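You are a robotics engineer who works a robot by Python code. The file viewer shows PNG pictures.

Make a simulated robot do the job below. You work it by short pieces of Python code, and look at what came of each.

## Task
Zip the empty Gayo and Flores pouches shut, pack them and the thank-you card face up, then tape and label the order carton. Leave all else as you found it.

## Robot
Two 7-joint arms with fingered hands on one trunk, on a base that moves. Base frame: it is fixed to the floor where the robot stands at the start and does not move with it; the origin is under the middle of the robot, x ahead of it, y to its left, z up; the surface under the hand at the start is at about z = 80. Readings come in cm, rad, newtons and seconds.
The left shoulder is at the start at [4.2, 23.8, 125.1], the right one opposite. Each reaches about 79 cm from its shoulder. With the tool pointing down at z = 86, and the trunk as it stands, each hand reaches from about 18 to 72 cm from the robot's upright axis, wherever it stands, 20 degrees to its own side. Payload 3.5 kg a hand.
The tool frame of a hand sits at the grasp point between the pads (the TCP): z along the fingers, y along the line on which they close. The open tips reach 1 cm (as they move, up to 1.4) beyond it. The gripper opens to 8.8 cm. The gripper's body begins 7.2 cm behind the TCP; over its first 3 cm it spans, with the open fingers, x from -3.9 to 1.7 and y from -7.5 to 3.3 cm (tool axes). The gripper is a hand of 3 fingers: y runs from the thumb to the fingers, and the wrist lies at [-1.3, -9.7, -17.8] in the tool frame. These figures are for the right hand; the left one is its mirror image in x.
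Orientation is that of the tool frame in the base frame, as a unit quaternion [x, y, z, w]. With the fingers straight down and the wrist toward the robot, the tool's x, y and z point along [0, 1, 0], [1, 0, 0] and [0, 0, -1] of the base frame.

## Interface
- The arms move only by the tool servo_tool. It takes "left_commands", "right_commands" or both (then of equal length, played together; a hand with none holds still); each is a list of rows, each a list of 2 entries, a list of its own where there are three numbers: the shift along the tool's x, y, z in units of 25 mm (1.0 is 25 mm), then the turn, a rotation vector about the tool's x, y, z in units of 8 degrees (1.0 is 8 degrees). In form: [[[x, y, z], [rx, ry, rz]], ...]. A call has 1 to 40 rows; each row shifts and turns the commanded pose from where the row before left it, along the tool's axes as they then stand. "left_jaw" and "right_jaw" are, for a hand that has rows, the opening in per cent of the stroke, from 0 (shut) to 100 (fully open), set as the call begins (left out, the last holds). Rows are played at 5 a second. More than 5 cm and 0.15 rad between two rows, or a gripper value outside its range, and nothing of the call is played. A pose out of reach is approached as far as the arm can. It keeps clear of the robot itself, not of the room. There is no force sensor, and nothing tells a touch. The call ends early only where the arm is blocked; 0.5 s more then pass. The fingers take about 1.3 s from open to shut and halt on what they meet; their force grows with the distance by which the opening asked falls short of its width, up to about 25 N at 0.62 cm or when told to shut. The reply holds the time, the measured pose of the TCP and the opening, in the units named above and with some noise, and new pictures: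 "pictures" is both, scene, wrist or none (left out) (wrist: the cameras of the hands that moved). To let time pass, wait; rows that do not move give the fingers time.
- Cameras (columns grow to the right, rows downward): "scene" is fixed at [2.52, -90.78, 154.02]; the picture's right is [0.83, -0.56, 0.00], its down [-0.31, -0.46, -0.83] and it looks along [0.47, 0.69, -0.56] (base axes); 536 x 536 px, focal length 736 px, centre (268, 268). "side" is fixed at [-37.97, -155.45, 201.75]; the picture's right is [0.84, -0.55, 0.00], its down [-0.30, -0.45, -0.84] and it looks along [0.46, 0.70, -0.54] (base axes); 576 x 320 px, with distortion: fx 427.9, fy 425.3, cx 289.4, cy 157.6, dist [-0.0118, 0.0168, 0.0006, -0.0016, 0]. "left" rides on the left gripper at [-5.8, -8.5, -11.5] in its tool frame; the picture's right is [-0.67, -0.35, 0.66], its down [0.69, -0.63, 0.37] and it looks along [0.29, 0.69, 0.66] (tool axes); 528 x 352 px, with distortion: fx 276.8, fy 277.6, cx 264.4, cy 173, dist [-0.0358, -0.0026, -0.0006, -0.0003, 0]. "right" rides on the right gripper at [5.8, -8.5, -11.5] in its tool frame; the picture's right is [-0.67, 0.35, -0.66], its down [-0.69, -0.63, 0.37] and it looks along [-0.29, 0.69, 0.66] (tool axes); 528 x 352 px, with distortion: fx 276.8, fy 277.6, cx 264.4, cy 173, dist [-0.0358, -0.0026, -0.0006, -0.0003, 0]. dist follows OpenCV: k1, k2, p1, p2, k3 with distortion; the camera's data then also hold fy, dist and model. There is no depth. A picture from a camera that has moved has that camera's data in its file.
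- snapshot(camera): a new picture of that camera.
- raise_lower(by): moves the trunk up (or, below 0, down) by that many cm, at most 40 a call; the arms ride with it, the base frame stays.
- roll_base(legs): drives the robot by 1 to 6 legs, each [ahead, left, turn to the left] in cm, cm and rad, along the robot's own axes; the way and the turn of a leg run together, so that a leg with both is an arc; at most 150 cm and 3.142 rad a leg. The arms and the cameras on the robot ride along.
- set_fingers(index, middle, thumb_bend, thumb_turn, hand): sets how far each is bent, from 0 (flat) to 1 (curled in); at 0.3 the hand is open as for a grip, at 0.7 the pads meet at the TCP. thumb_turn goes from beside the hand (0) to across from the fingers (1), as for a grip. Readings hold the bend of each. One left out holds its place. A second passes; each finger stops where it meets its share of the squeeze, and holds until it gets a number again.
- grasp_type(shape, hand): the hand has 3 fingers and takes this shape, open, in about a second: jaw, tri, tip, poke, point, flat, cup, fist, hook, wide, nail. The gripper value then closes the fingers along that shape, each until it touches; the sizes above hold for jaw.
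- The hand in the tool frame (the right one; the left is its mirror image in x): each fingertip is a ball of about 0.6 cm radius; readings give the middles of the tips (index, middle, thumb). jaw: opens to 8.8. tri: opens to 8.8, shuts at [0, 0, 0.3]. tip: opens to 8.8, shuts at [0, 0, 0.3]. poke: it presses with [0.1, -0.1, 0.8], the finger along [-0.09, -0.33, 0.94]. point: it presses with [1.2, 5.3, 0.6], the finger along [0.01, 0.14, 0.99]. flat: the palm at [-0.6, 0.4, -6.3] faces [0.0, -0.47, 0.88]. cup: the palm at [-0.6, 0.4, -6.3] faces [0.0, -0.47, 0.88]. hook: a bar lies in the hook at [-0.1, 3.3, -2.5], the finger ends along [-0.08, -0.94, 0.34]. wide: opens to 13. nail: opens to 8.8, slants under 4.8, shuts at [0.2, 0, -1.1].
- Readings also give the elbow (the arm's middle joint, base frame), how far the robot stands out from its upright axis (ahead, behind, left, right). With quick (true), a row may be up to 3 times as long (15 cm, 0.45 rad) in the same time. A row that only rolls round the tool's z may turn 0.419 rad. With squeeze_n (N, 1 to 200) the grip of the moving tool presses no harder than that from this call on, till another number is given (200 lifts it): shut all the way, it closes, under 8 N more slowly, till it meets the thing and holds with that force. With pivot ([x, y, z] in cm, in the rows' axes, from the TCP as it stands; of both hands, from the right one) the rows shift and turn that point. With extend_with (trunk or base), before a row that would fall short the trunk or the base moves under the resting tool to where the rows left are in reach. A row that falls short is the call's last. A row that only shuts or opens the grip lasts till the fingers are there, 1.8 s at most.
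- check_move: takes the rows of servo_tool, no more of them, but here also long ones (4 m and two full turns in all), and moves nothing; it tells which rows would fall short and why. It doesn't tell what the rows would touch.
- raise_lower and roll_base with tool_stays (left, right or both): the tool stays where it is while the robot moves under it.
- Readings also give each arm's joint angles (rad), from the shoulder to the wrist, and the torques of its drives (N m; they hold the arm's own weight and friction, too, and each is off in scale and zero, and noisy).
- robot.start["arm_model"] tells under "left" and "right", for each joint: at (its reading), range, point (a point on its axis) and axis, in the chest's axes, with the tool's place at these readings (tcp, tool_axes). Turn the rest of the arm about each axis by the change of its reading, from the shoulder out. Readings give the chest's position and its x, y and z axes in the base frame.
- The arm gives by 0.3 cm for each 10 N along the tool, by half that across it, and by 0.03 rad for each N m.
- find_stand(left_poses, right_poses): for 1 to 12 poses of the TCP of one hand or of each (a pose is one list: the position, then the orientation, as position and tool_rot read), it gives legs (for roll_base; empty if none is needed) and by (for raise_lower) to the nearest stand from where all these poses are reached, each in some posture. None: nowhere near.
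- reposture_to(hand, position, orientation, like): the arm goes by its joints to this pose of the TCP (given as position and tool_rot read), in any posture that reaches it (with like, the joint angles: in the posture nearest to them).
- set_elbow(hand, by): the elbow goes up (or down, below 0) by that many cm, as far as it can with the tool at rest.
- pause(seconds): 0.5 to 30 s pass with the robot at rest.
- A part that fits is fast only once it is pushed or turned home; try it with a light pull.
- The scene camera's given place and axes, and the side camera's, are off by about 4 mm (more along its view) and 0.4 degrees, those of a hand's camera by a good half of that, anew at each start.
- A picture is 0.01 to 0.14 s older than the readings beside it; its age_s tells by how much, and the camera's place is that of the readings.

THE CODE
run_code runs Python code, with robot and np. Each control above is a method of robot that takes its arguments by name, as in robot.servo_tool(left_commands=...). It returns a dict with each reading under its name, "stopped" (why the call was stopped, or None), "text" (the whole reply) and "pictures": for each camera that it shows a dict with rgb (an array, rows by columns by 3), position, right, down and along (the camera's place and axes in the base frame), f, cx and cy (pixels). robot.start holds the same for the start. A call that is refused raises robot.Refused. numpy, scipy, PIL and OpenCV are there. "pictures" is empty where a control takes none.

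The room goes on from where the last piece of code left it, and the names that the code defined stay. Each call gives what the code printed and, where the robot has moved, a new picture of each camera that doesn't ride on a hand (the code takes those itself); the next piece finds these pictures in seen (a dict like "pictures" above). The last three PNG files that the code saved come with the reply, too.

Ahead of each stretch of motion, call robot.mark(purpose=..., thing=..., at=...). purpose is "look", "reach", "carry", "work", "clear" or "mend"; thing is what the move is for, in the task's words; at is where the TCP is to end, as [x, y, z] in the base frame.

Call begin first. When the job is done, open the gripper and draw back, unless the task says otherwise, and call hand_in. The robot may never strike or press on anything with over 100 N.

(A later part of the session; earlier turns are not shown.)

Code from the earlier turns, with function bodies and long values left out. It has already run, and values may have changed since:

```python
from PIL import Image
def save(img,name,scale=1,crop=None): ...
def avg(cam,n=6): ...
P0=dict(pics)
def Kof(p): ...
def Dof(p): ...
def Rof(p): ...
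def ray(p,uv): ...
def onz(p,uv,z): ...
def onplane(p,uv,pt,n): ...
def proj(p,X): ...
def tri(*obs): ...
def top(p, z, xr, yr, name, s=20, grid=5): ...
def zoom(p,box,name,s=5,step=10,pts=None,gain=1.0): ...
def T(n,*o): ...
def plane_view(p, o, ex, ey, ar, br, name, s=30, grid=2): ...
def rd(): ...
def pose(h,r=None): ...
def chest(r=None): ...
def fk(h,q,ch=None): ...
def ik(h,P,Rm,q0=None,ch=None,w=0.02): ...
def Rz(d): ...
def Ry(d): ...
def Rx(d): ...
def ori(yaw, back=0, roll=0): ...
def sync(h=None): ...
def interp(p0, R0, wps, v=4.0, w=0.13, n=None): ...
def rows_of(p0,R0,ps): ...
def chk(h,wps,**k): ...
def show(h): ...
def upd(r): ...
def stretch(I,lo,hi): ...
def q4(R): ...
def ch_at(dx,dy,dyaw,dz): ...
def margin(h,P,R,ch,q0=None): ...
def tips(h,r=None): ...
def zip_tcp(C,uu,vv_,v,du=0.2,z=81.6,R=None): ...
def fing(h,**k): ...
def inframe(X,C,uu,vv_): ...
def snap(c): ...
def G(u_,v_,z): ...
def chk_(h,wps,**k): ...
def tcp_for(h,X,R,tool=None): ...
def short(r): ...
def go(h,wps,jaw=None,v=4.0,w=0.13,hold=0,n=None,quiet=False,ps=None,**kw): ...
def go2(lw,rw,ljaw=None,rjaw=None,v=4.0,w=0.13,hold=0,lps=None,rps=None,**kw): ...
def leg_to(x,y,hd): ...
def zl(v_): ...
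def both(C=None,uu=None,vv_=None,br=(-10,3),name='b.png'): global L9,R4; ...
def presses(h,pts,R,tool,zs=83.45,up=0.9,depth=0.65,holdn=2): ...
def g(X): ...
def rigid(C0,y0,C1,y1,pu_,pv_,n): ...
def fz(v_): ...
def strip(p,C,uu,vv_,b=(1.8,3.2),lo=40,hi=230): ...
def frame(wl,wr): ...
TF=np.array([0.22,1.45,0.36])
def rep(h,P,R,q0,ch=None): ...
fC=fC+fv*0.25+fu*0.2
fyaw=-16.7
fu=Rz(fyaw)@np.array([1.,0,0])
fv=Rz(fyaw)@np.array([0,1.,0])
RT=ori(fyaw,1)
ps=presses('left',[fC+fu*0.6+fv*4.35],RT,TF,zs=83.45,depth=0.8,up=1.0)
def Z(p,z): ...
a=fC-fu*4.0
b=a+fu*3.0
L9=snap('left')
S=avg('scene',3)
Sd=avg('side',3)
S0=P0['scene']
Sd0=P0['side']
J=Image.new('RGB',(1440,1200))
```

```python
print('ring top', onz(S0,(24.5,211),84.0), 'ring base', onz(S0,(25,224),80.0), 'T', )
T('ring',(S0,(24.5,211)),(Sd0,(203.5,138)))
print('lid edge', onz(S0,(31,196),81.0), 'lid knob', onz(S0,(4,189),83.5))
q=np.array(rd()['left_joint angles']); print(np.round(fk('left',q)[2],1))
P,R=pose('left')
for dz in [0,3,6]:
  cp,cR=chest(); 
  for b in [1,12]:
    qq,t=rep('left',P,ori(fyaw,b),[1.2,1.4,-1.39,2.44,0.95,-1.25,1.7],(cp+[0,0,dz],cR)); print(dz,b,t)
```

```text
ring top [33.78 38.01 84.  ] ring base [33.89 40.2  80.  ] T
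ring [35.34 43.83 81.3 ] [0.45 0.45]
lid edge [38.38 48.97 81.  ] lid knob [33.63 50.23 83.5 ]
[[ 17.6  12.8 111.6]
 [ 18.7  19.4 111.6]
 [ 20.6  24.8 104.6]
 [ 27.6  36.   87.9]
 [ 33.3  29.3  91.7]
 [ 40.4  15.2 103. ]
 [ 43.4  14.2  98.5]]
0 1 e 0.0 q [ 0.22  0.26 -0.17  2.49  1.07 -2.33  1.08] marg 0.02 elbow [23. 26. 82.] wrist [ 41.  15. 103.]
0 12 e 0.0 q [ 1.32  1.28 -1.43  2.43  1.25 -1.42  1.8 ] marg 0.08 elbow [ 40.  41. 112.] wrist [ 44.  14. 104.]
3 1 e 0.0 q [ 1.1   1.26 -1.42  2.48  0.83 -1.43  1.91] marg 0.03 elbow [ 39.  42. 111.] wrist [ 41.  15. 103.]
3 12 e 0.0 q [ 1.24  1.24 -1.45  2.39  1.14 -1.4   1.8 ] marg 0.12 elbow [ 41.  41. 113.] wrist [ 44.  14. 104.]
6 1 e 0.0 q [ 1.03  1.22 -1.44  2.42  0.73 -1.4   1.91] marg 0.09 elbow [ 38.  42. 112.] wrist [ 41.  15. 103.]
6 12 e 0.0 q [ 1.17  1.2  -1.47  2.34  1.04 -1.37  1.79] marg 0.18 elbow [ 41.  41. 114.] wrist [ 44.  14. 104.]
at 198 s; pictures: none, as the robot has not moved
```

```python
robot.mark(purpose='mend',thing='left elbow too low and at its limit',at=pose('left')[0].tolist())
r=upd(robot.raise_lower(by=6,tool_stays='left')); sync(); show('left'); show('right'); print(r['chest position'],r['stands out'])
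if rd()['left_elbow'][2]<100:
    r=upd(robot.set_elbow(hand='left',by=min(16,108-rd()['left_elbow'][2]))); sync('left'); show('left')
print(r['text'][:200])
```

```text
left t 199.7 pos [49.19 11.14 84.62] err [0. 0. 0.] rot err deg [0. 0. 0.] w 1.68 bend [0.62, 0.62, 0.63, 1.0] tips [[-0.59, 1.59, 0.21], [0.94, 1.45, 0.35], [-0.05, -1.66, 0.27]] 
  q [0.187, 0.641, -0.464, 2.316, 0.853, -1.765, 1.138] tq [5.25, 4.63, 2.83, 4.72, -0.14, 0.19, 0.09] elbow [23.04, 36.1, 93.72] stopped None
right t 199.7 pos [ 52.02 -35.14 109.78] err [0. 0. 0.] rot err deg [0. 0. 0.] w 0.01 bend [0.71, 0.93, 1.0, 1.0] tips [[0.19, -0.11, 0.22], [-0.73, -0.27, -3.89], [0.49, -0.3, -3.48]] 
  q [0.684, 1.593, -0.284, 2.381, 1.546, -1.461, 1.442] tq [5.48, 5.25, 6.77, -0.42, -0.33, 0.1, 0.01] elbow [20.74, -57.88, 121.39] stopped None
[10.8, -4.15, 118.59] [46.6, 25.2, 48.1, 59.4]
left t 201.1 pos [49.19 11.18 84.84] err [0. 0. 0.] rot err deg [0. 0. 0.] w 1.68 bend [0.62, 0.62, 0.63, 1.0] tips [[-0.59, 1.59, 0.21], [0.94, 1.45, 0.35], [-0.05, -1.66, 0.27]] 
  q [0.7, 1.122, -1.11, 2.351, 0.798, -1.45, 1.674] tq [6.88, 6.55, 4.24, 3.11, -0.24, 0.1, 0.03] elbow [33.22, 42.57, 107.14] stopped None
time_s: 201.1
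left_position: [49.19, 11.18, 84.84]
left_tool_rot: [0.802, 0.597, -0.006, -0.004]
left_width: 1.68
left_shape: jaw
left_bend: [0.62, 0.62, 0.63, 1.0]
left_fingertips: [[-0.59, 1.59, 0.2
at 201 s; pictures: scene, side
```

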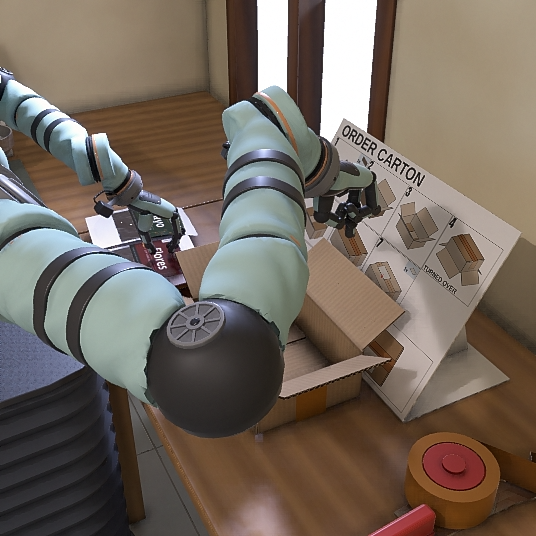

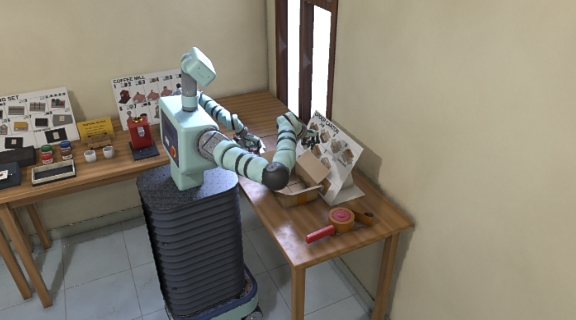

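```python
a=fC-fu*3.6; b=a+fu*3.0
lw=[(Z(a,83.53),RT,0.7),(Z(a,83.53),RT),(Z(b,83.53),RT,0.75),(Z(b,83.53),RT),(Z(b,85.2),RT,1.7)]
rw=[((47,-53,101),ori(-20,0),2.6)]
print(chk_('left',lw)); print(chk_('right',rw))
robot.mark(purpose='work',thing='Flores pouch (slide its top past the board edge)',at=Z(b,83.55).tolist())
r=go2(lw,rw)
L9=snap('left')
plane_view(L9,fC,-fv,fu,(-9,9),(-6,8),'b.png',s=50,grid=1)
save(L9['rgb'],'l.png',2)
```

```text
every row is in reach
every row is in reach
left t 203.4 pos [52.11  9.89 85.08] err [ 0.03  0.01 -0.12] rot err deg [0.09 0.46 0.03] w 1.87 bend [0.6, 0.61, 0.61, 1.0] tips [[-0.54, 1.57, 0.39], [0.83, 1.54, 0.39], [-0.08, -1.57, 0.2]] 
  q [0.764, 1.061, -1.094, 2.251, 0.873, -1.449, 1.621] tq [8.8, 5.65, 4.52, 2.88, -0.28, 0.1, 0.08] elbow [35.35, 41.27, 107.14] stopped None
right t 203.4 pos [ 47.07 -53.02 101.13] err [ 0.07 -0.02  0.13] rot err deg [0.25 0.04 0.05] w 0.01 bend [0.71, 0.93, 1.0, 1.0] tips [[0.19, -0.11, 0.22], [-0.73, -0.27, -3.89], [0.49, -0.3, -3.48]] 
  q [0.274, 2.206, -0.602, 2.159, 1.367, -0.567, 1.304] tq [3.82, 6.12, 6.01, -1.79, -0.17, 0.0, 0.07] elbow [13.49, -53.36, 135.2] stopped None
at 203 s; pictures: scene, side, b.png, l.png
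```

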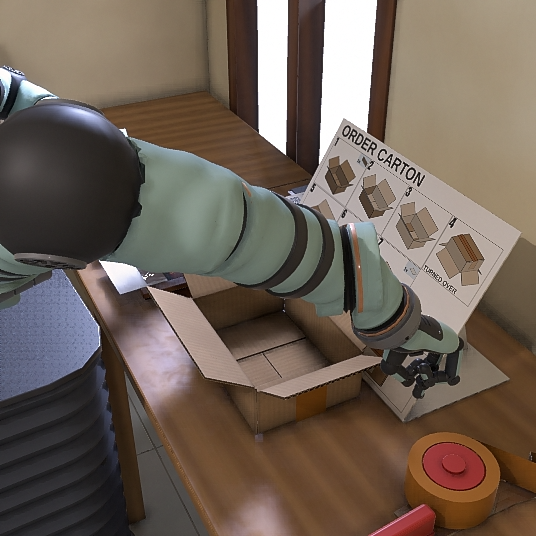

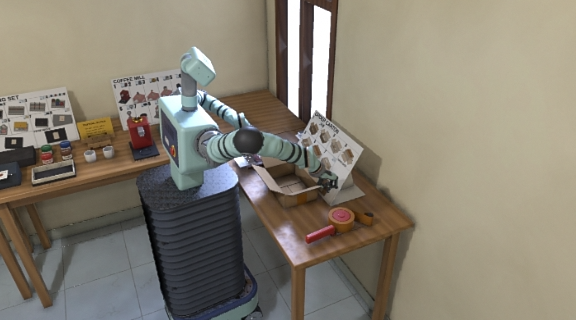

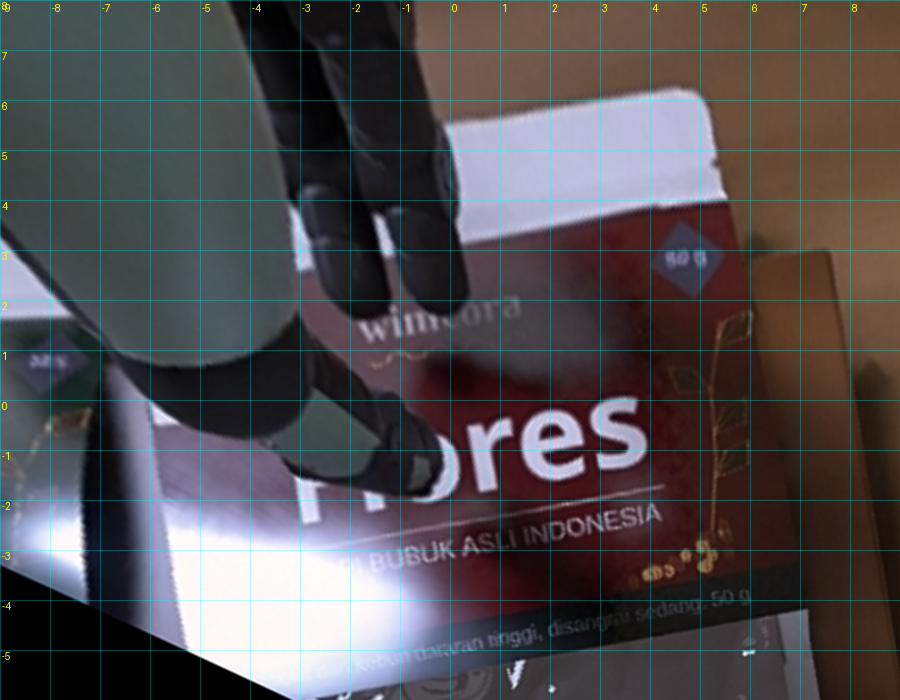

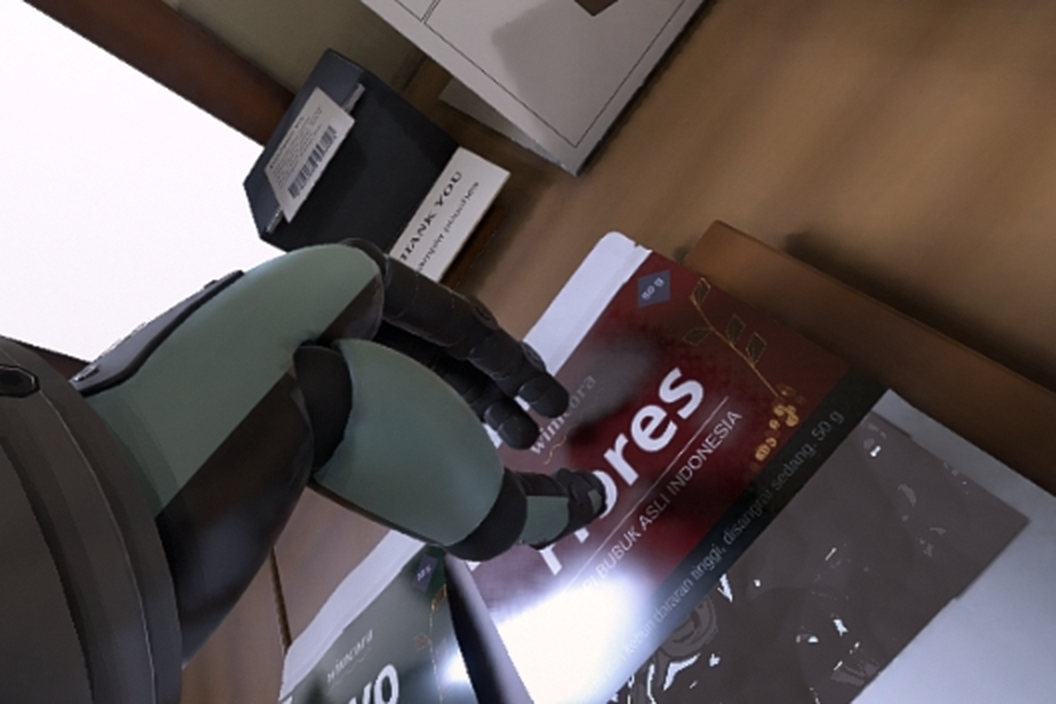

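```python
La=L9
fC=fC+fv*0.4+fu*3.03; fyaw=-7.4
fu=Rz(fyaw)@np.array([1.,0,0]); fv=Rz(fyaw)@np.array([0,1.,0])
print(fC,g(fC))
RG=ori(fyaw,53)
pre=Z(fC+fu*3.6,85.0)
lw=[(Z(fC+fu*0.5,86.5),ori(-12,25),3),(pre,RG,3)]
print(chk_('left',lw))
robot.mark(purpose='reach',thing='Flores pouch',at=pre.tolist())
r=go('left',lw,jaw=26)
r=upd(robot.set_elbow(hand='right',by=-30)); sync('right'); show('right')
L9=snap('left'); S=snap('scene')
plane_view(L9,fC,-fv,fu,(-9,9),(-6,8),'b.png',s=50,grid=1)
save(L9['rgb'],'l.png',2); print(tips('left'))
```

```text
[55.67  9.22 82.95] [ -0.04 -13.15  82.95]
every row is in reach
left t 205.7 pos [59.31  8.75 84.98] err [ 0.07 -0.01 -0.02] rot err deg [0.31 0.18 0.  ] w 2.15 bend [0.59, 0.6, 0.6, 1.0] tips [[-0.51, 1.88, 0.41], [0.88, 1.73, 0.4], [-0.01, -1.81, 0.18]] 
  q [1.241, 0.628, -1.232, 1.115, 2.14, -1.925, 1.267] tq [13.98, 4.73, 4.41, 1.04, -0.05, 0.1, -0.04] elbow [46.08, 26.75, 110.4] stopped None
right t 208.5 pos [ 47.12 -53.03 101.11] err [0. 0. 0.] rot err deg [0. 0. 0.] w 0.01 bend [0.71, 0.93, 1.0, 1.0] tips [[0.19, -0.11, 0.22], [-0.73, -0.27, -3.89], [0.49, -0.3, -3.48]] 
  q [2.398, 2.187, -2.452, 2.169, 1.401, -1.112, 1.155] tq [3.14, -4.61, 7.65, 0.52, -0.31, 0.14, 0.01] elbow [9.51, -57.15, 123.15] stopped None
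[[60.07  8.   83.08]
 [60.16  9.39 83.21]
 [58.12  8.74 86.17]]
at 208 s; pictures: scene, side, b.png, l.png
```

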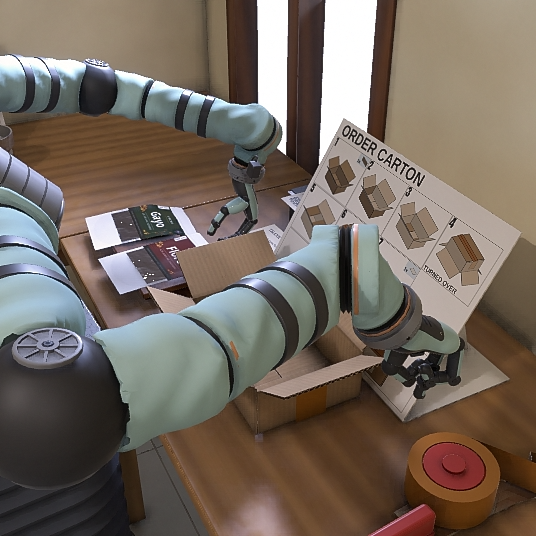

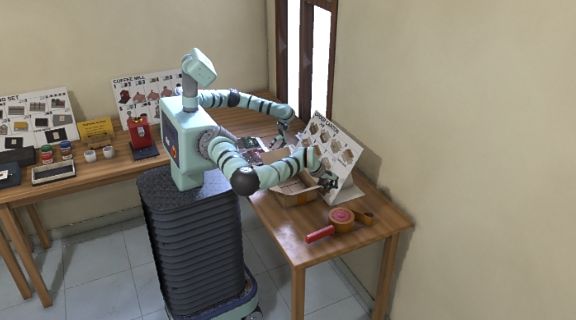

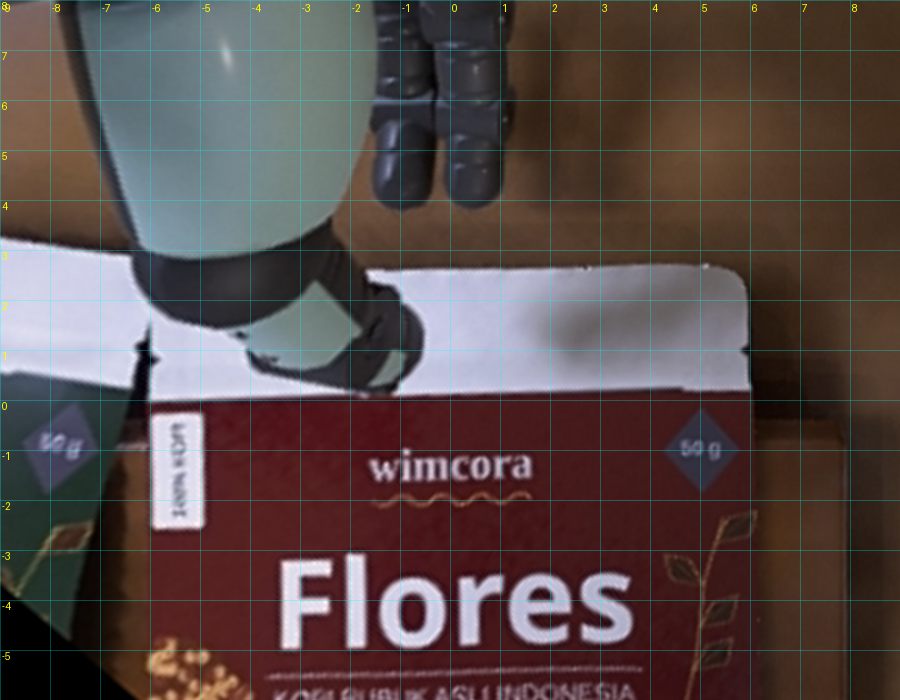

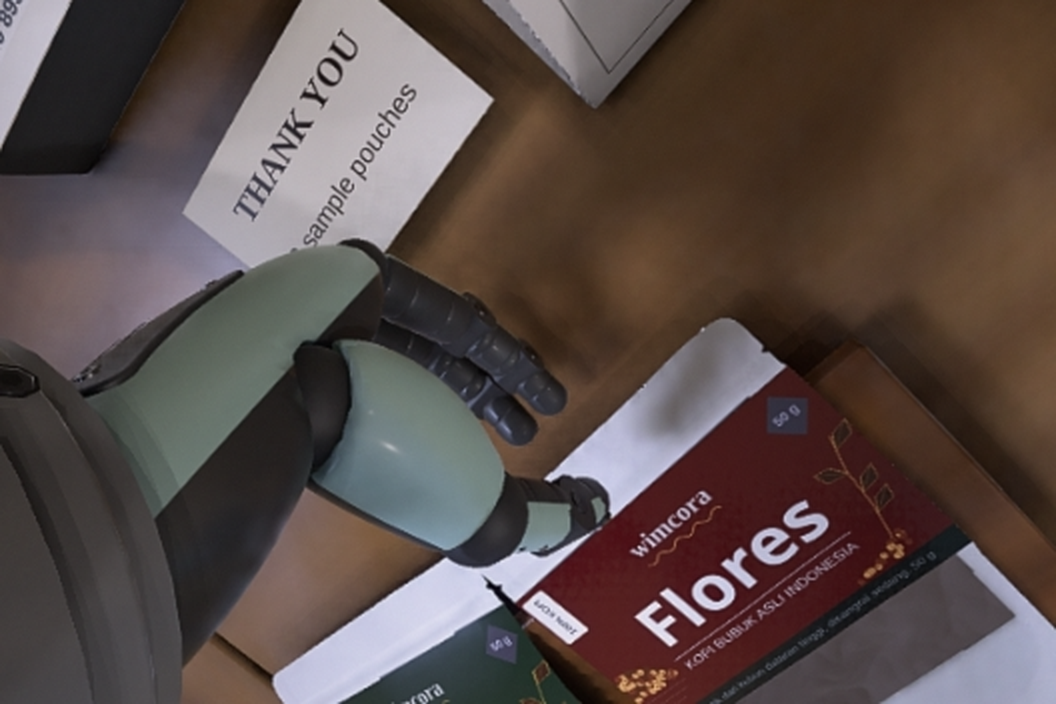

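```python
T('notch',(La,(319.3,123.3)),(L9,(382.3,174.3)))
T('label corner',(La,(327,125)),(L9,(393,182.8)))
T('diamond',(La,(326.5,143.8)),(L9,(393.3,207.3)))
J=Image.new('RGB',(1400,700))
J.paste(zoom(La,(280,100,380,200),None,s=7),(0,0)); J.paste(zoom(L9,(330,140,430,240),None,s=7),(700,0)); J.save('b.png')
```

```text
notch [55.77  3.24 82.64] [0. 0.]
label corner [54.98  3.21 82.77] [0.04 0.04]
diamond [54.01  4.35 82.91] [0.01 0.01]
at 208 s; pictures: b.png
```

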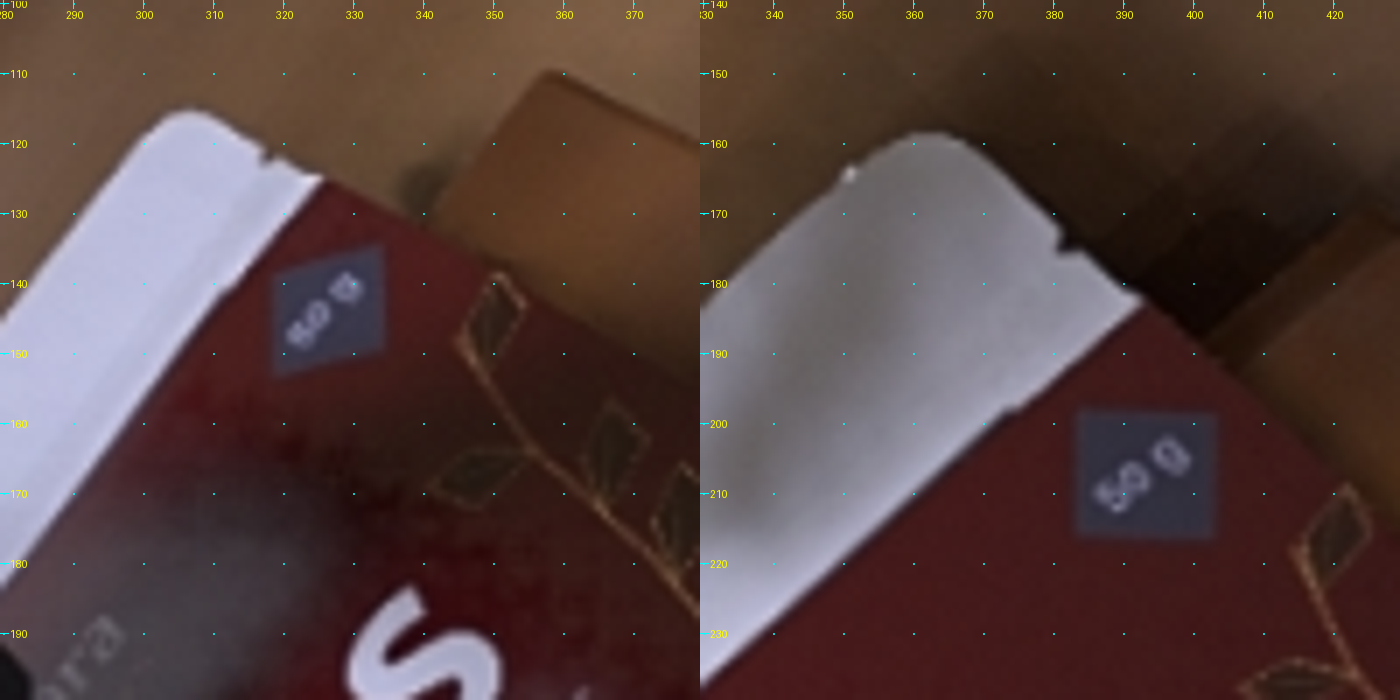

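```python
gp=fC+fu*0.5+fv*0.1
robot.mark(purpose='reach',thing='Flores pouch',at=Z(gp,84.1).tolist())
r=go('left',[(Z(fC+fu*3.3,83.25),RG,1.0),(Z(gp,83.25),RG,1.0),(Z(gp,84.0),RG,0.8)])
print(tips('left'))
Lb=snap('left')
r=go('left',[(Z(gp,84.3),RG,0.15)],jaw=0,squeeze_n=6,hold=3)
robot.mark(purpose='carry',thing='Flores pouch',at=Z(gp-fu*1,89).tolist())
r=go('left',[(Z(gp-fu*0.8,89),RG,1.6)])
L9=snap('left'); S=snap('scene')
J=Image.new('RGB',(1056,1408)); J.paste(Image.fromarray(Lb['rgb']).resize((1056,704),Image.LANCZOS),(0,0)); J.paste(Image.fromarray(L9['rgb']).resize((1056,704),Image.LANCZOS),(0,704)); J.save('l.png')
zoom(S,(70,160,290,320),'s.png',s=5,step=20)
```

```text
left t 210.6 pos [56.17  9.29 83.83] err [-0.01  0.03 -0.17] rot err deg [ 0.24  0.19 -0.14] w 2.15 bend [0.59, 0.6, 0.6, 1.0] tips [[-0.51, 1.88, 0.41], [0.88, 1.73, 0.4], [-0.01, -1.81, 0.18]] 
  q [1.194, 0.714, -1.25, 1.314, 2.114, -1.88, 1.349] tq [13.32, 5.6, 4.94, 1.13, 0.11, 0.05, 0.01] elbow [45.53, 29.51, 109.5] stopped None
[[56.89  8.69 82.08]
 [57.   10.07 82.21]
 [54.95  9.44 85.17]]
left t 212.2 pos [56.16  9.28 84.27] err [-0.02  0.02 -0.03] rot err deg [ 0.24  0.19 -0.14] w 0.0 bend [0.7, 0.71, 0.7, 1.0] tips [[-0.49, 0.16, 0.3], [0.92, 0.15, 0.37], [0.08, -0.89, 0.44]] 
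  q [1.199, 0.719, -1.25, 1.323, 2.121, -1.883, 1.358] tq [13.59, 5.18, 4.84, 1.25, 0.02, 0.06, 0.02] elbow [45.34, 29.61, 110.03] stopped None
left t 213.3 pos [55.25  9.32 88.86] err [-0.14 -0.04 -0.14] rot err deg [0.31 0.18 0.  ] w 0.0 bend [0.72, 0.7, 0.7, 1.0] tips [[-0.42, -0.31, 0.2], [0.95, 0.21, 0.41], [0.24, -0.98, 0.38]] 
  q [1.276, 0.803, -1.262, 1.452, 2.232, -1.939, 1.456] tq [13.73, 5.18, 5.08, 0.6, 0.04, 0.02, -0.03] elbow [45.61, 31.04, 112.87] stopped None
at 213 s; pictures: scene, side, l.png, s.png
```

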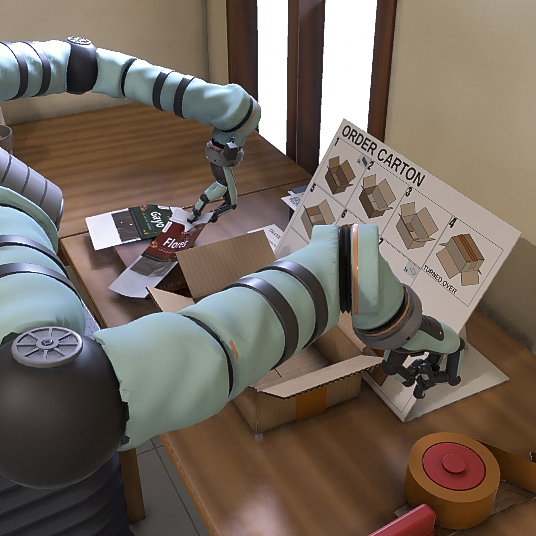

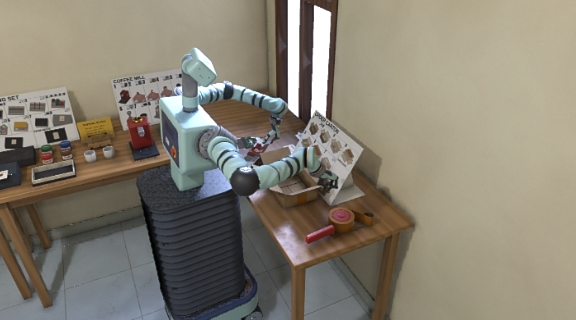

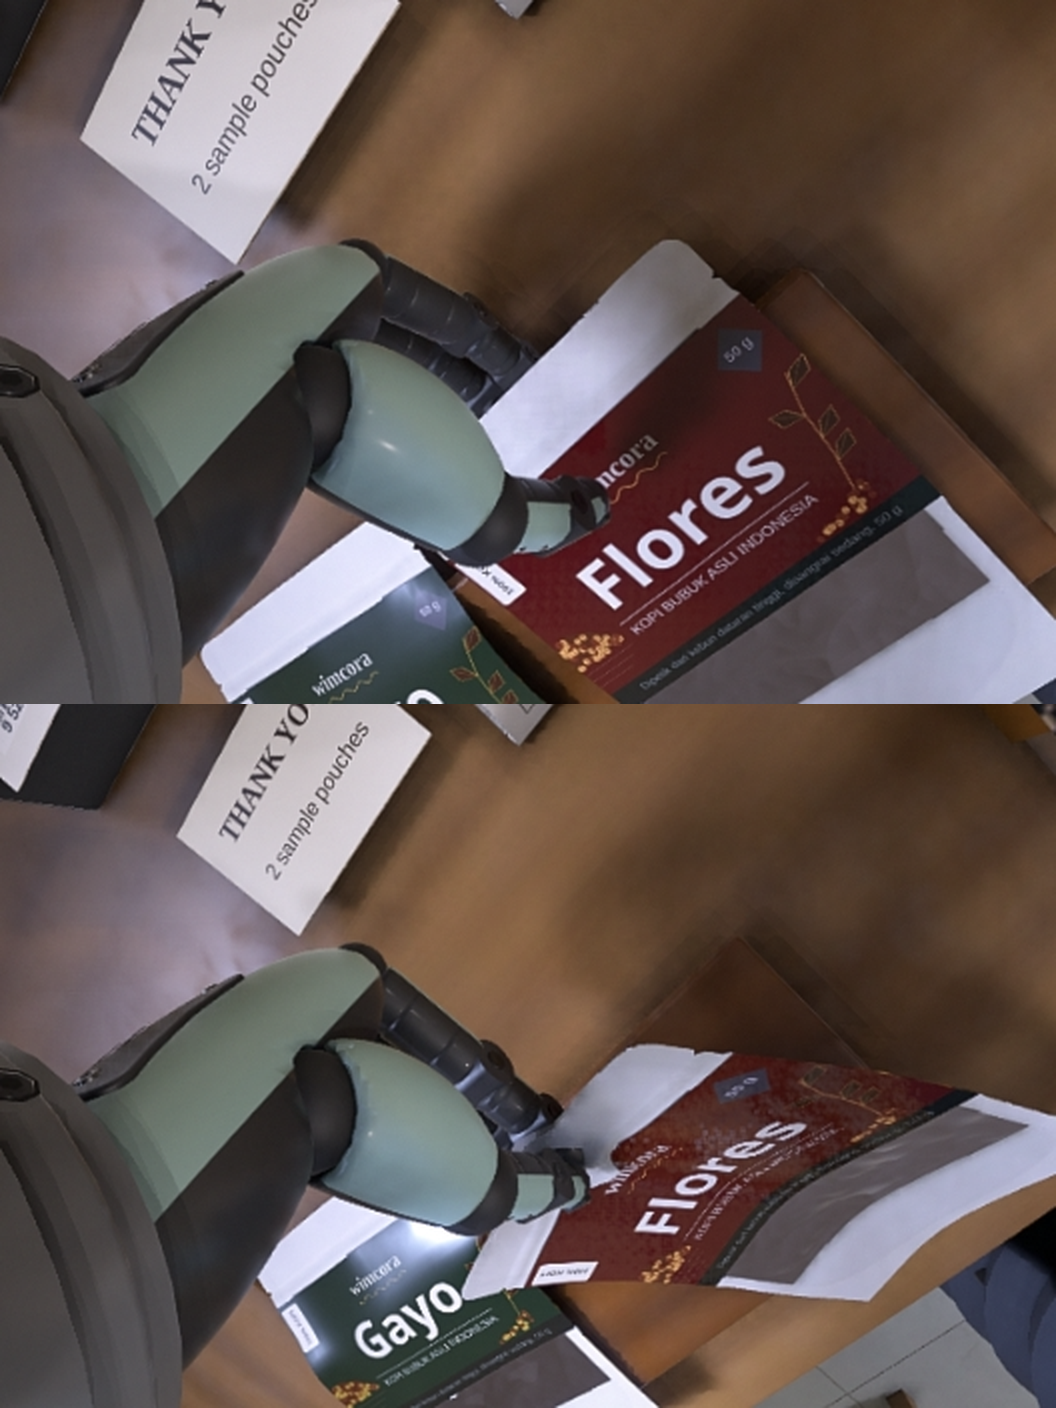

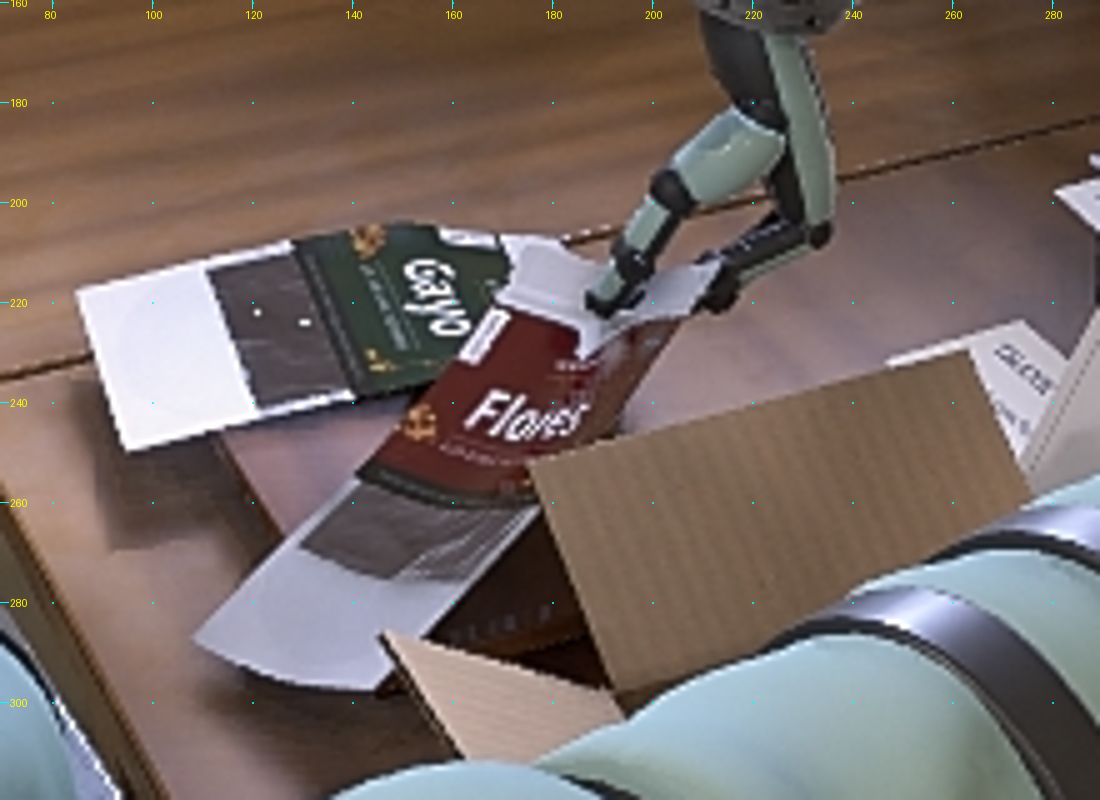

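```python
lw=[((54.5,9,98),ori(-12,53),3.0),((53,3,106),ori(-45,50),3.0)]
print(chk_('left',lw))
robot.mark(purpose='carry',thing='Flores pouch',at=[53,3,106])
r=go('left',lw)
L9=snap('left'); S=snap('scene'); Sd=snap('side')
save(L9['rgb'],'l.png',2); zoom(S,(70,40,350,300),'s.png',s=4,step=20)
```

```text
every row is in reach
left t 218.4 pos [ 53.13   2.98 105.98] err [ 0.13 -0.02 -0.02] rot err deg [ 0.43  0.36 -0.05] w 0.0 bend [0.71, 0.73, 0.71, 1.0] tips [[-0.52, -0.15, 0.2], [0.91, -0.27, 0.23], [-0.14, -0.43, 0.16]] 
  q [1.672, 0.714, -1.253, 1.566, 2.63, -2.293, 1.335] tq [13.1, 5.01, 5.17, -0.69, 0.03, 0.15, 0.07] elbow [47.69, 24.96, 123.18] stopped None
at 219 s; pictures: scene, side, l.png, s.png
```

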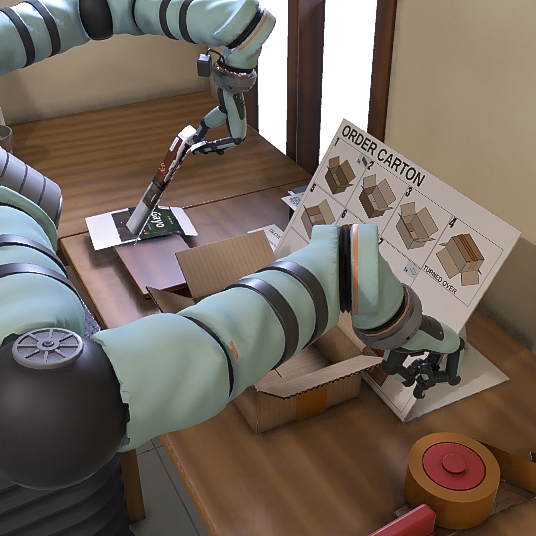

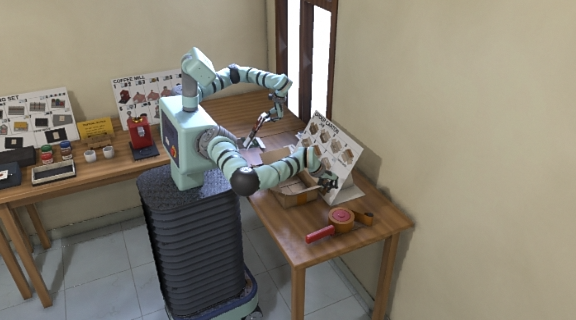

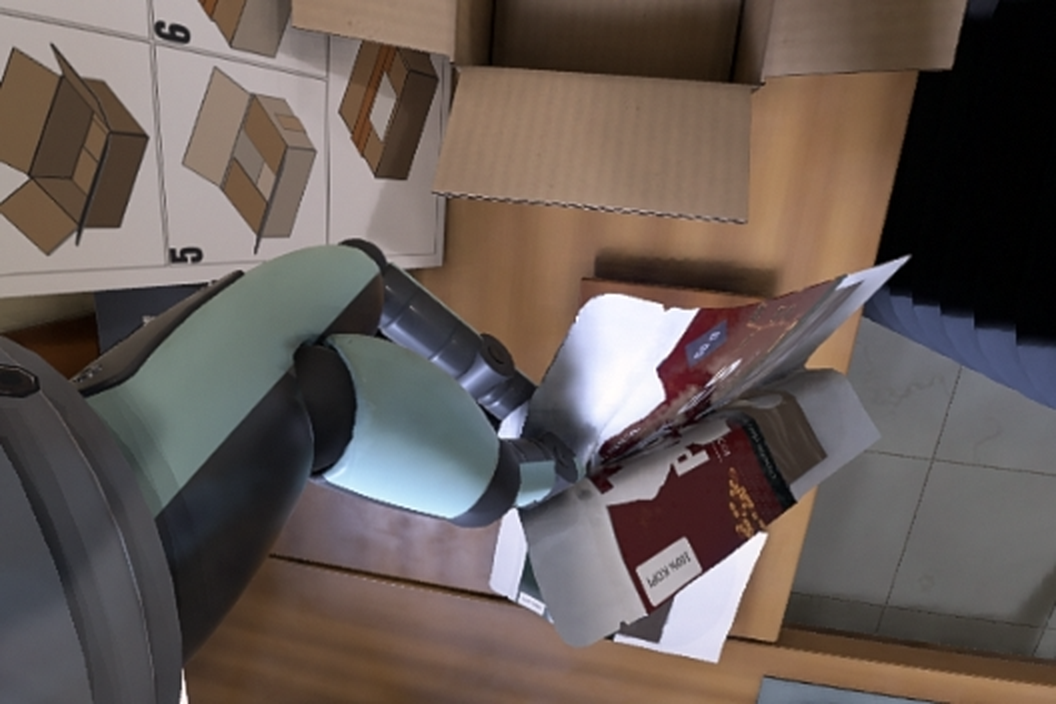

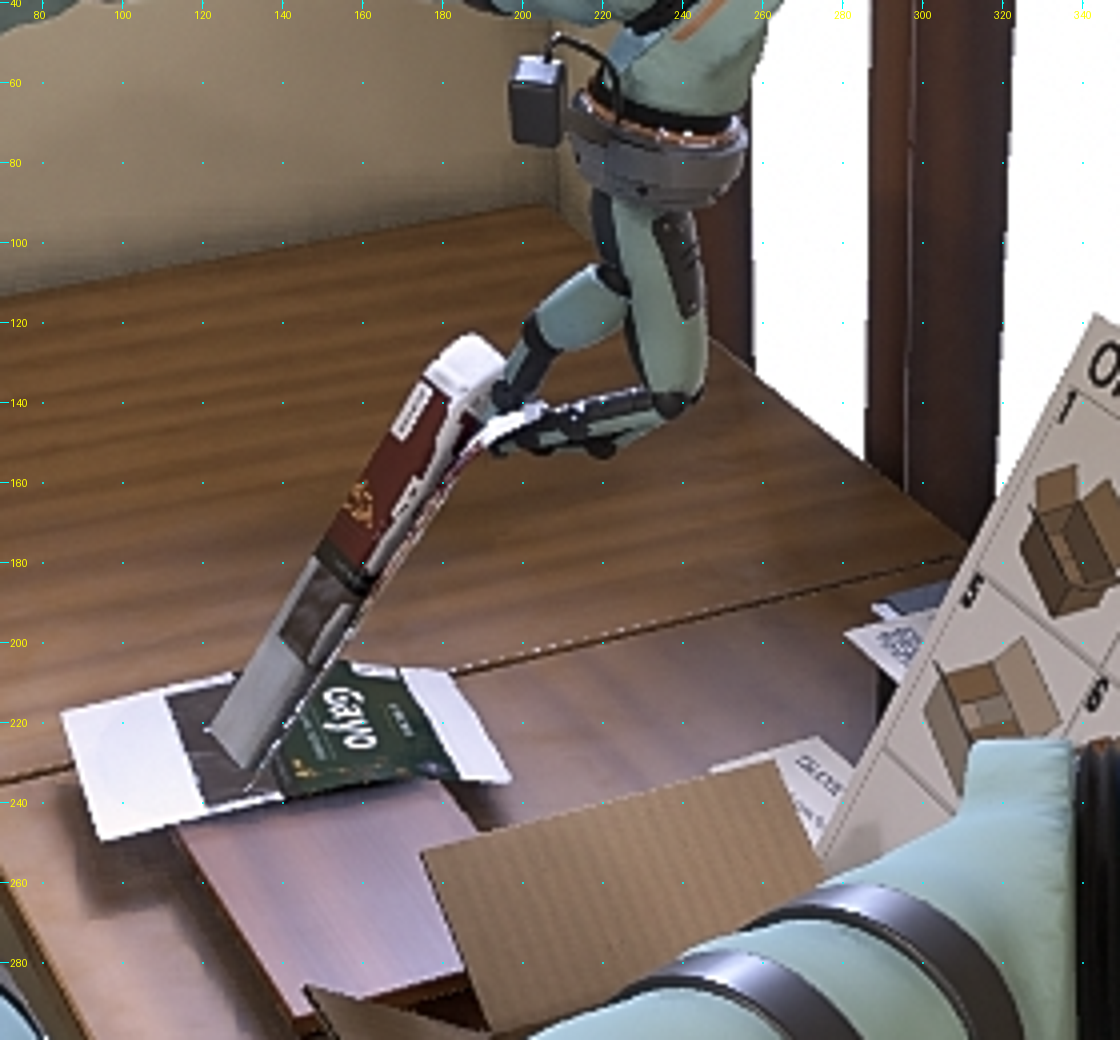

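```python
for z in [88.0]:
  cFL=onz(L9,(229,33.5),z); cNL=onz(L9,(380,43),z); print('left top corners',cFL,cNL)
T('left flap far tip',(L9,(217,96.5)),(S,(263.3,230)))
T('left flap near tip',(L9,(373.5,110)),(S,(175,252)))
T('bottom R',(L9,(455,128)),(S,(131,236)))
T('bottom L',(L9,(439.5,218.5)),(S,(121,222)))
for b in [35,40,45,50]:
  for yaw in [-88,-98]:
    print(b,yaw,chk_('left',[((51,-20,105),ori(yaw,b)),((51,-20,96),None),((50.3,-25,89),None),((50,-28,91),None)]))
```

```text
left top corners [ 59.68 -10.95  88.  ] [43.9  -8.96 88.  ]
left flap far tip [60.57 -4.36 91.57] [0.13 0.13]
left flap near tip [45.21 -2.48 91.91] [0.1 0.1]
bottom R [39.33 -0.82 95.87] [0.3 0.3]
bottom L [40.11  6.63 95.02] [0.67 0.67]
35 -88 left hand would fall short: row 13, 14 (row 13: the arm would meet the robot's body; short by 1.0 cm and 0.0 rad; no clear posture reaches the last pose from here; it does with the base 0.0 cm ahead and -10.0 to the left; it does with the tool turned by [-0.367, -0.314, -0.209] rad about the base axes; with extend_with the robot looks for a place from which the rows are in reach)
35 -98 left hand would fall short: row 14, 15 (row 14: the arm would meet the robot's body; short by 1.1 cm and 0.0 rad; no clear posture reaches the last pose from here; it does with the base 0.0 cm ahead and -10.0 to the left; it does with the tool turned by [-0.419, -0.244, -0.209] rad about the base axes; with extend_with the robot looks for a place from which the rows are in reach)
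40 -88 left hand would fall short: row 11, 12, 13 (row 11: the arm would meet the robot's body; short by 1.0 cm and 0.0 rad; no clear posture reaches the last pose from here; it does with the base 0.0 cm ahead and -10.0 to the left; it does with the tool turned by [-0.367, -0.297, -0.244] rad about the base axes; with extend_with the robot looks for a place from which the rows are in reach)
40 -98 left hand would fall short: row 13, 14, 15 (row 13: the arm would meet the robot's body; short by 1.0 cm and 0.0 rad; no clear posture reaches the last pose from here; it does with the base 0.0 cm ahead and -10.0 to the left; it does with the tool turned by [-0.401, -0.227, -0.244] rad about the base axes; with extend_with the robot looks for a place from which the rows are in reach)
45 -88 left hand would fall short: row 10, 11, 12, 13 (row 10: the arm would meet the robot's body; short by 1.0 cm and 0.0 rad; no clear posture reaches the last pose from here; it does with the base 7.1 cm ahead and -7.1 to the left; it does with the tool turned by [-0.367, -0.279, -0.262] rad about the base axes; with extend_with the robot looks for a place from which the rows are in reach)
45 -98 left hand would fall short: row 12, 13, 14, 15 (row 12: the arm would meet the robot's body; short by 0.8 cm and 0.0 rad; no clear posture reaches the last pose from here; it does with the base 0.0 cm ahead and -10.0 to the left; it does with the tool turned by [-0.401, -0.209, -0.262] rad about the base axes; with extend_with the robot looks for a place from which the rows are in reach)
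50 -88 left hand would fall short: row 6, 10, 11, 12, 13 (row 6: the arm would meet the robot's body; short by 0.8 cm and 0.035 rad; no clear posture reaches the last pose from here; it does with the base 7.1 cm ahead and -7.1 to the left; it does with the tool turned by [-0.367, -0.244, -0.279] rad about the base axes; with extend_with the robot looks for a place from which the rows are in reach)
50 -98 left hand would fall short: row 8, 12, 13, 14, 15 (row 8: the arm would meet the robot's body; short by 0.5 cm and 0.017 rad; no clear posture reaches the last pose from here; it does with the base 7.1 cm ahead and -7.1 to the left; it does with the tool turned by [-0.401, -0.175, -0.279] rad about the base axes; with extend_with the robot looks for a place from which the rows are in reach)
at 222 s; pictures: scene, side
```

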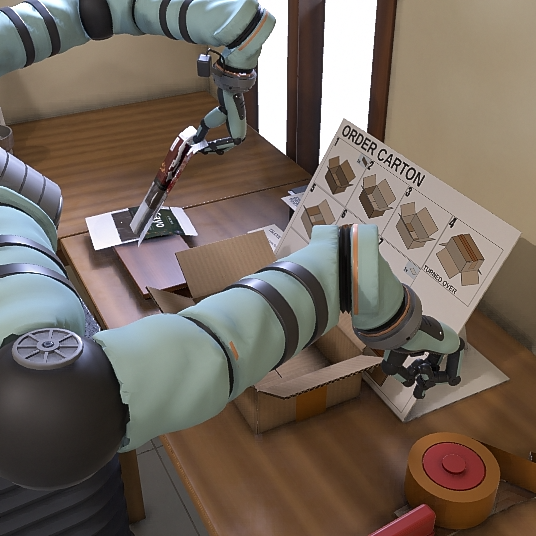

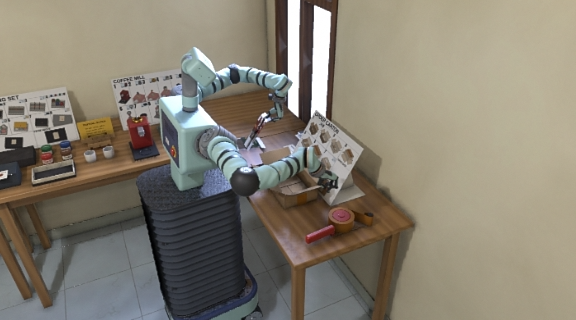

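```python
lw=[((52,-13,107),ori(37,50),3.0)]
robot.mark(purpose='carry',thing='Flores pouch',at=[52,-13,107])
r=go('left',lw,squeeze_n=2,w=0.14)
L9=snap('left'); S=snap('scene'); Sd=snap('side')
save(L9['rgb'],'l.png',2); zoom(S,(130,100,410,360),'s.png',s=4,step=20)
```

```text
left t 224.4 pos [ 52.08 -13.3  106.84] err [ 0.08 -0.3  -0.16] rot err deg [0.07 0.32 0.04] w 0.0 bend [0.71, 0.72, 0.7, 1.0] tips [[-0.57, -0.11, 0.17], [0.92, -0.09, 0.12], [-0.04, -0.52, 0.17]] 
  q [1.874, 0.586, -1.457, 1.489, 2.562, -1.656, 2.447] tq [13.74, 4.71, 4.9, -1.03, -0.04, 0.24, 0.0] elbow [47.67, 19.52, 128.03] stopped None
at 225 s; pictures: scene, side, l.png, s.png
```

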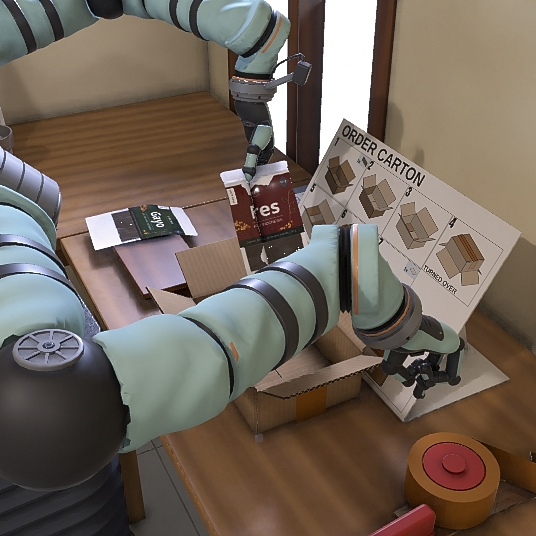

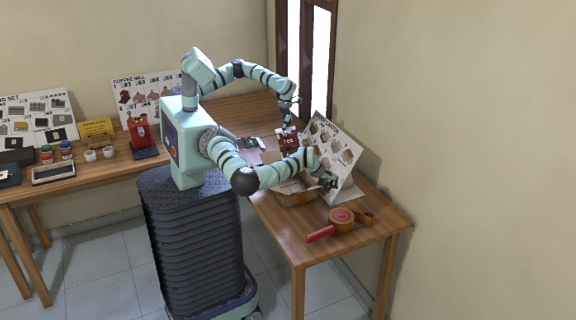

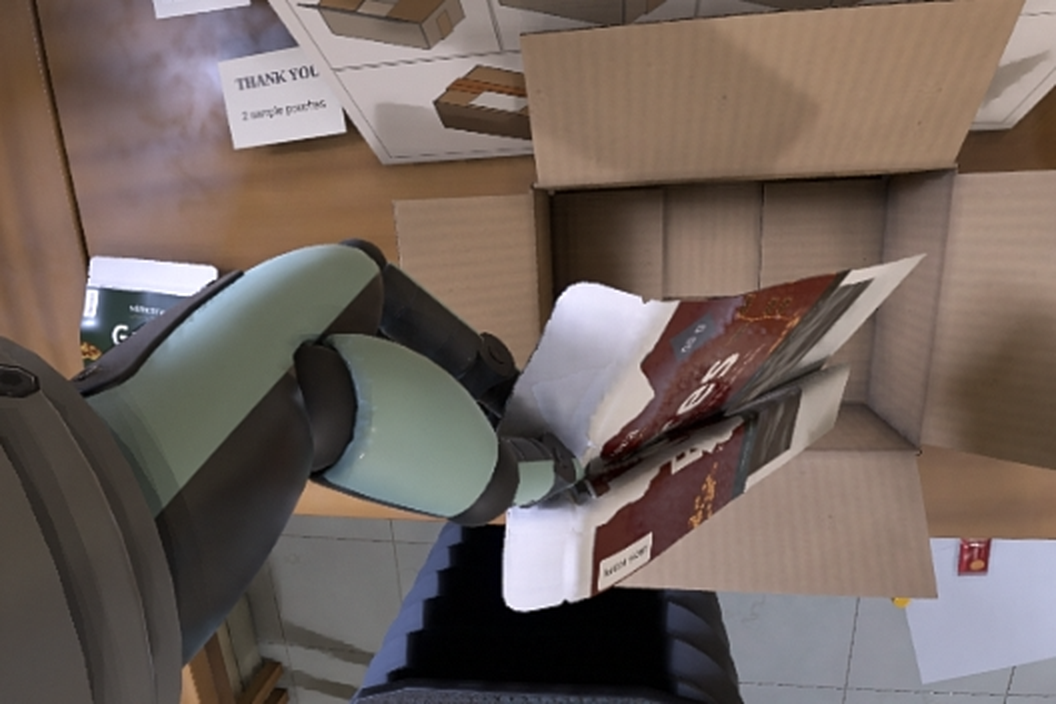

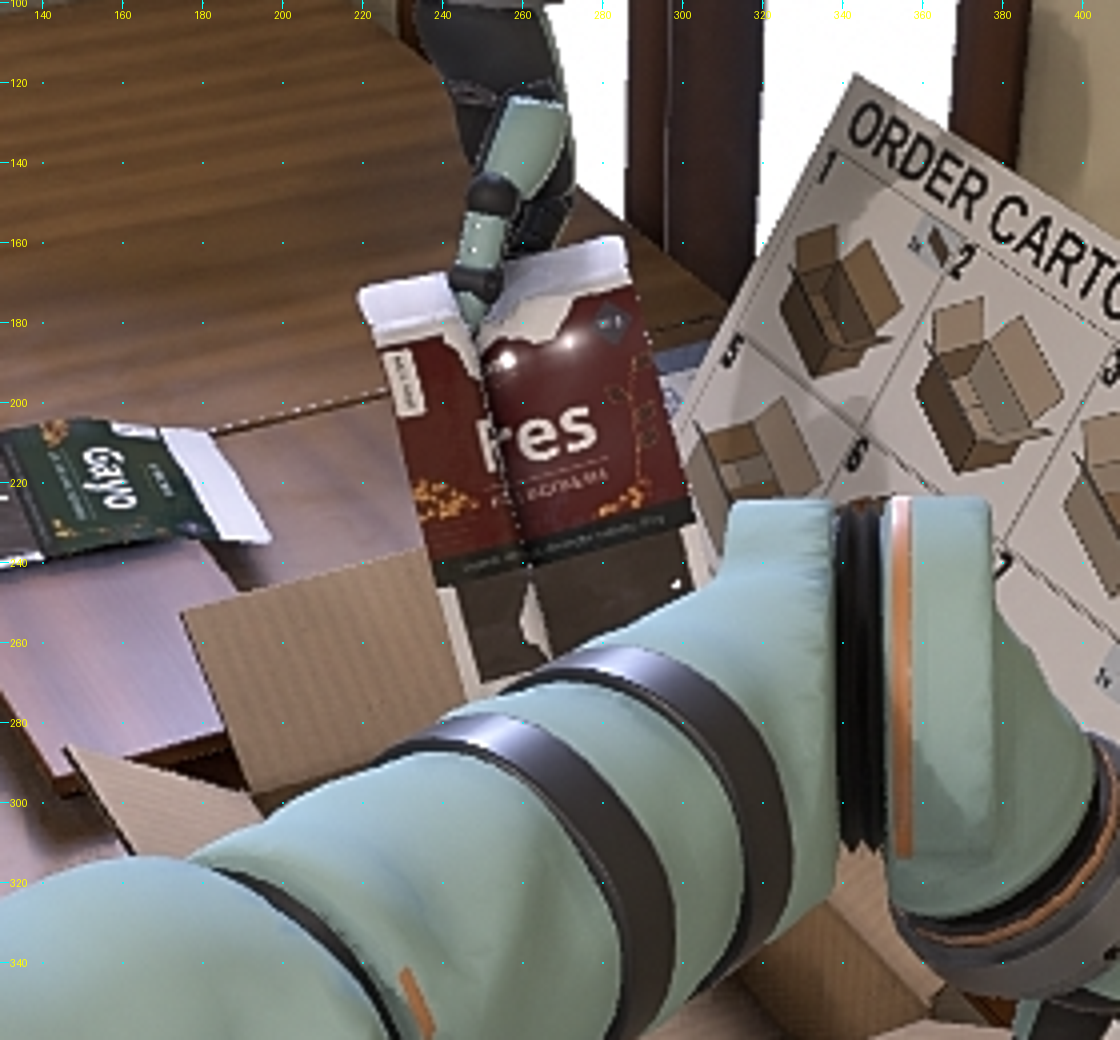

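```python
def ondist(p,uv,X,d):
    o=np.array(p['position']); e=ray(p,uv); e=e[1] if isinstance(e,tuple) else e; e=e/np.linalg.norm(e)
    b=e@(o-X); c=(o-X)@(o-X)-d*d; return o+e*(-b+np.sqrt(b*b-c))
P,R=pose('left')
for uv in [(462.5,127.5),(424,183.5)]: print(ondist(L9,uv,P,17.5))
for nm,uv in [('FL',(268,93)),('FR',(479,84)),('NR',(460,226))]: print(nm,onz(L9,uv,87.9))
T('topR',(L9,(290,142)),(S,(284.5,159))); T('topL',(L9,(256,304)),(S,(219,172)))
T('band R',(L9,(425,135)),(S,(302,230)));T('band L',(L9,(372,246)),(S,(239,246)))
```

```text
[ 54.03 -27.46  96.74]
[ 48.92 -25.19  94.39]
FL [ 59.8  -11.23  87.9 ]
FR [ 56.8 -33.5  87.9]
NR [ 40.77 -31.37  87.9 ]
topR [ 56.91 -14.94 109.63] [0.24 0.24]
topL [ 48.44 -11.66 108.68] [0.09 0.09]
band R [ 54.89 -22.48 102.51] [0.02 0.02]
band L [ 46.84 -18.99 101.01] [0.06 0.06]
at 225 s; pictures: none, as the robot has not moved
```

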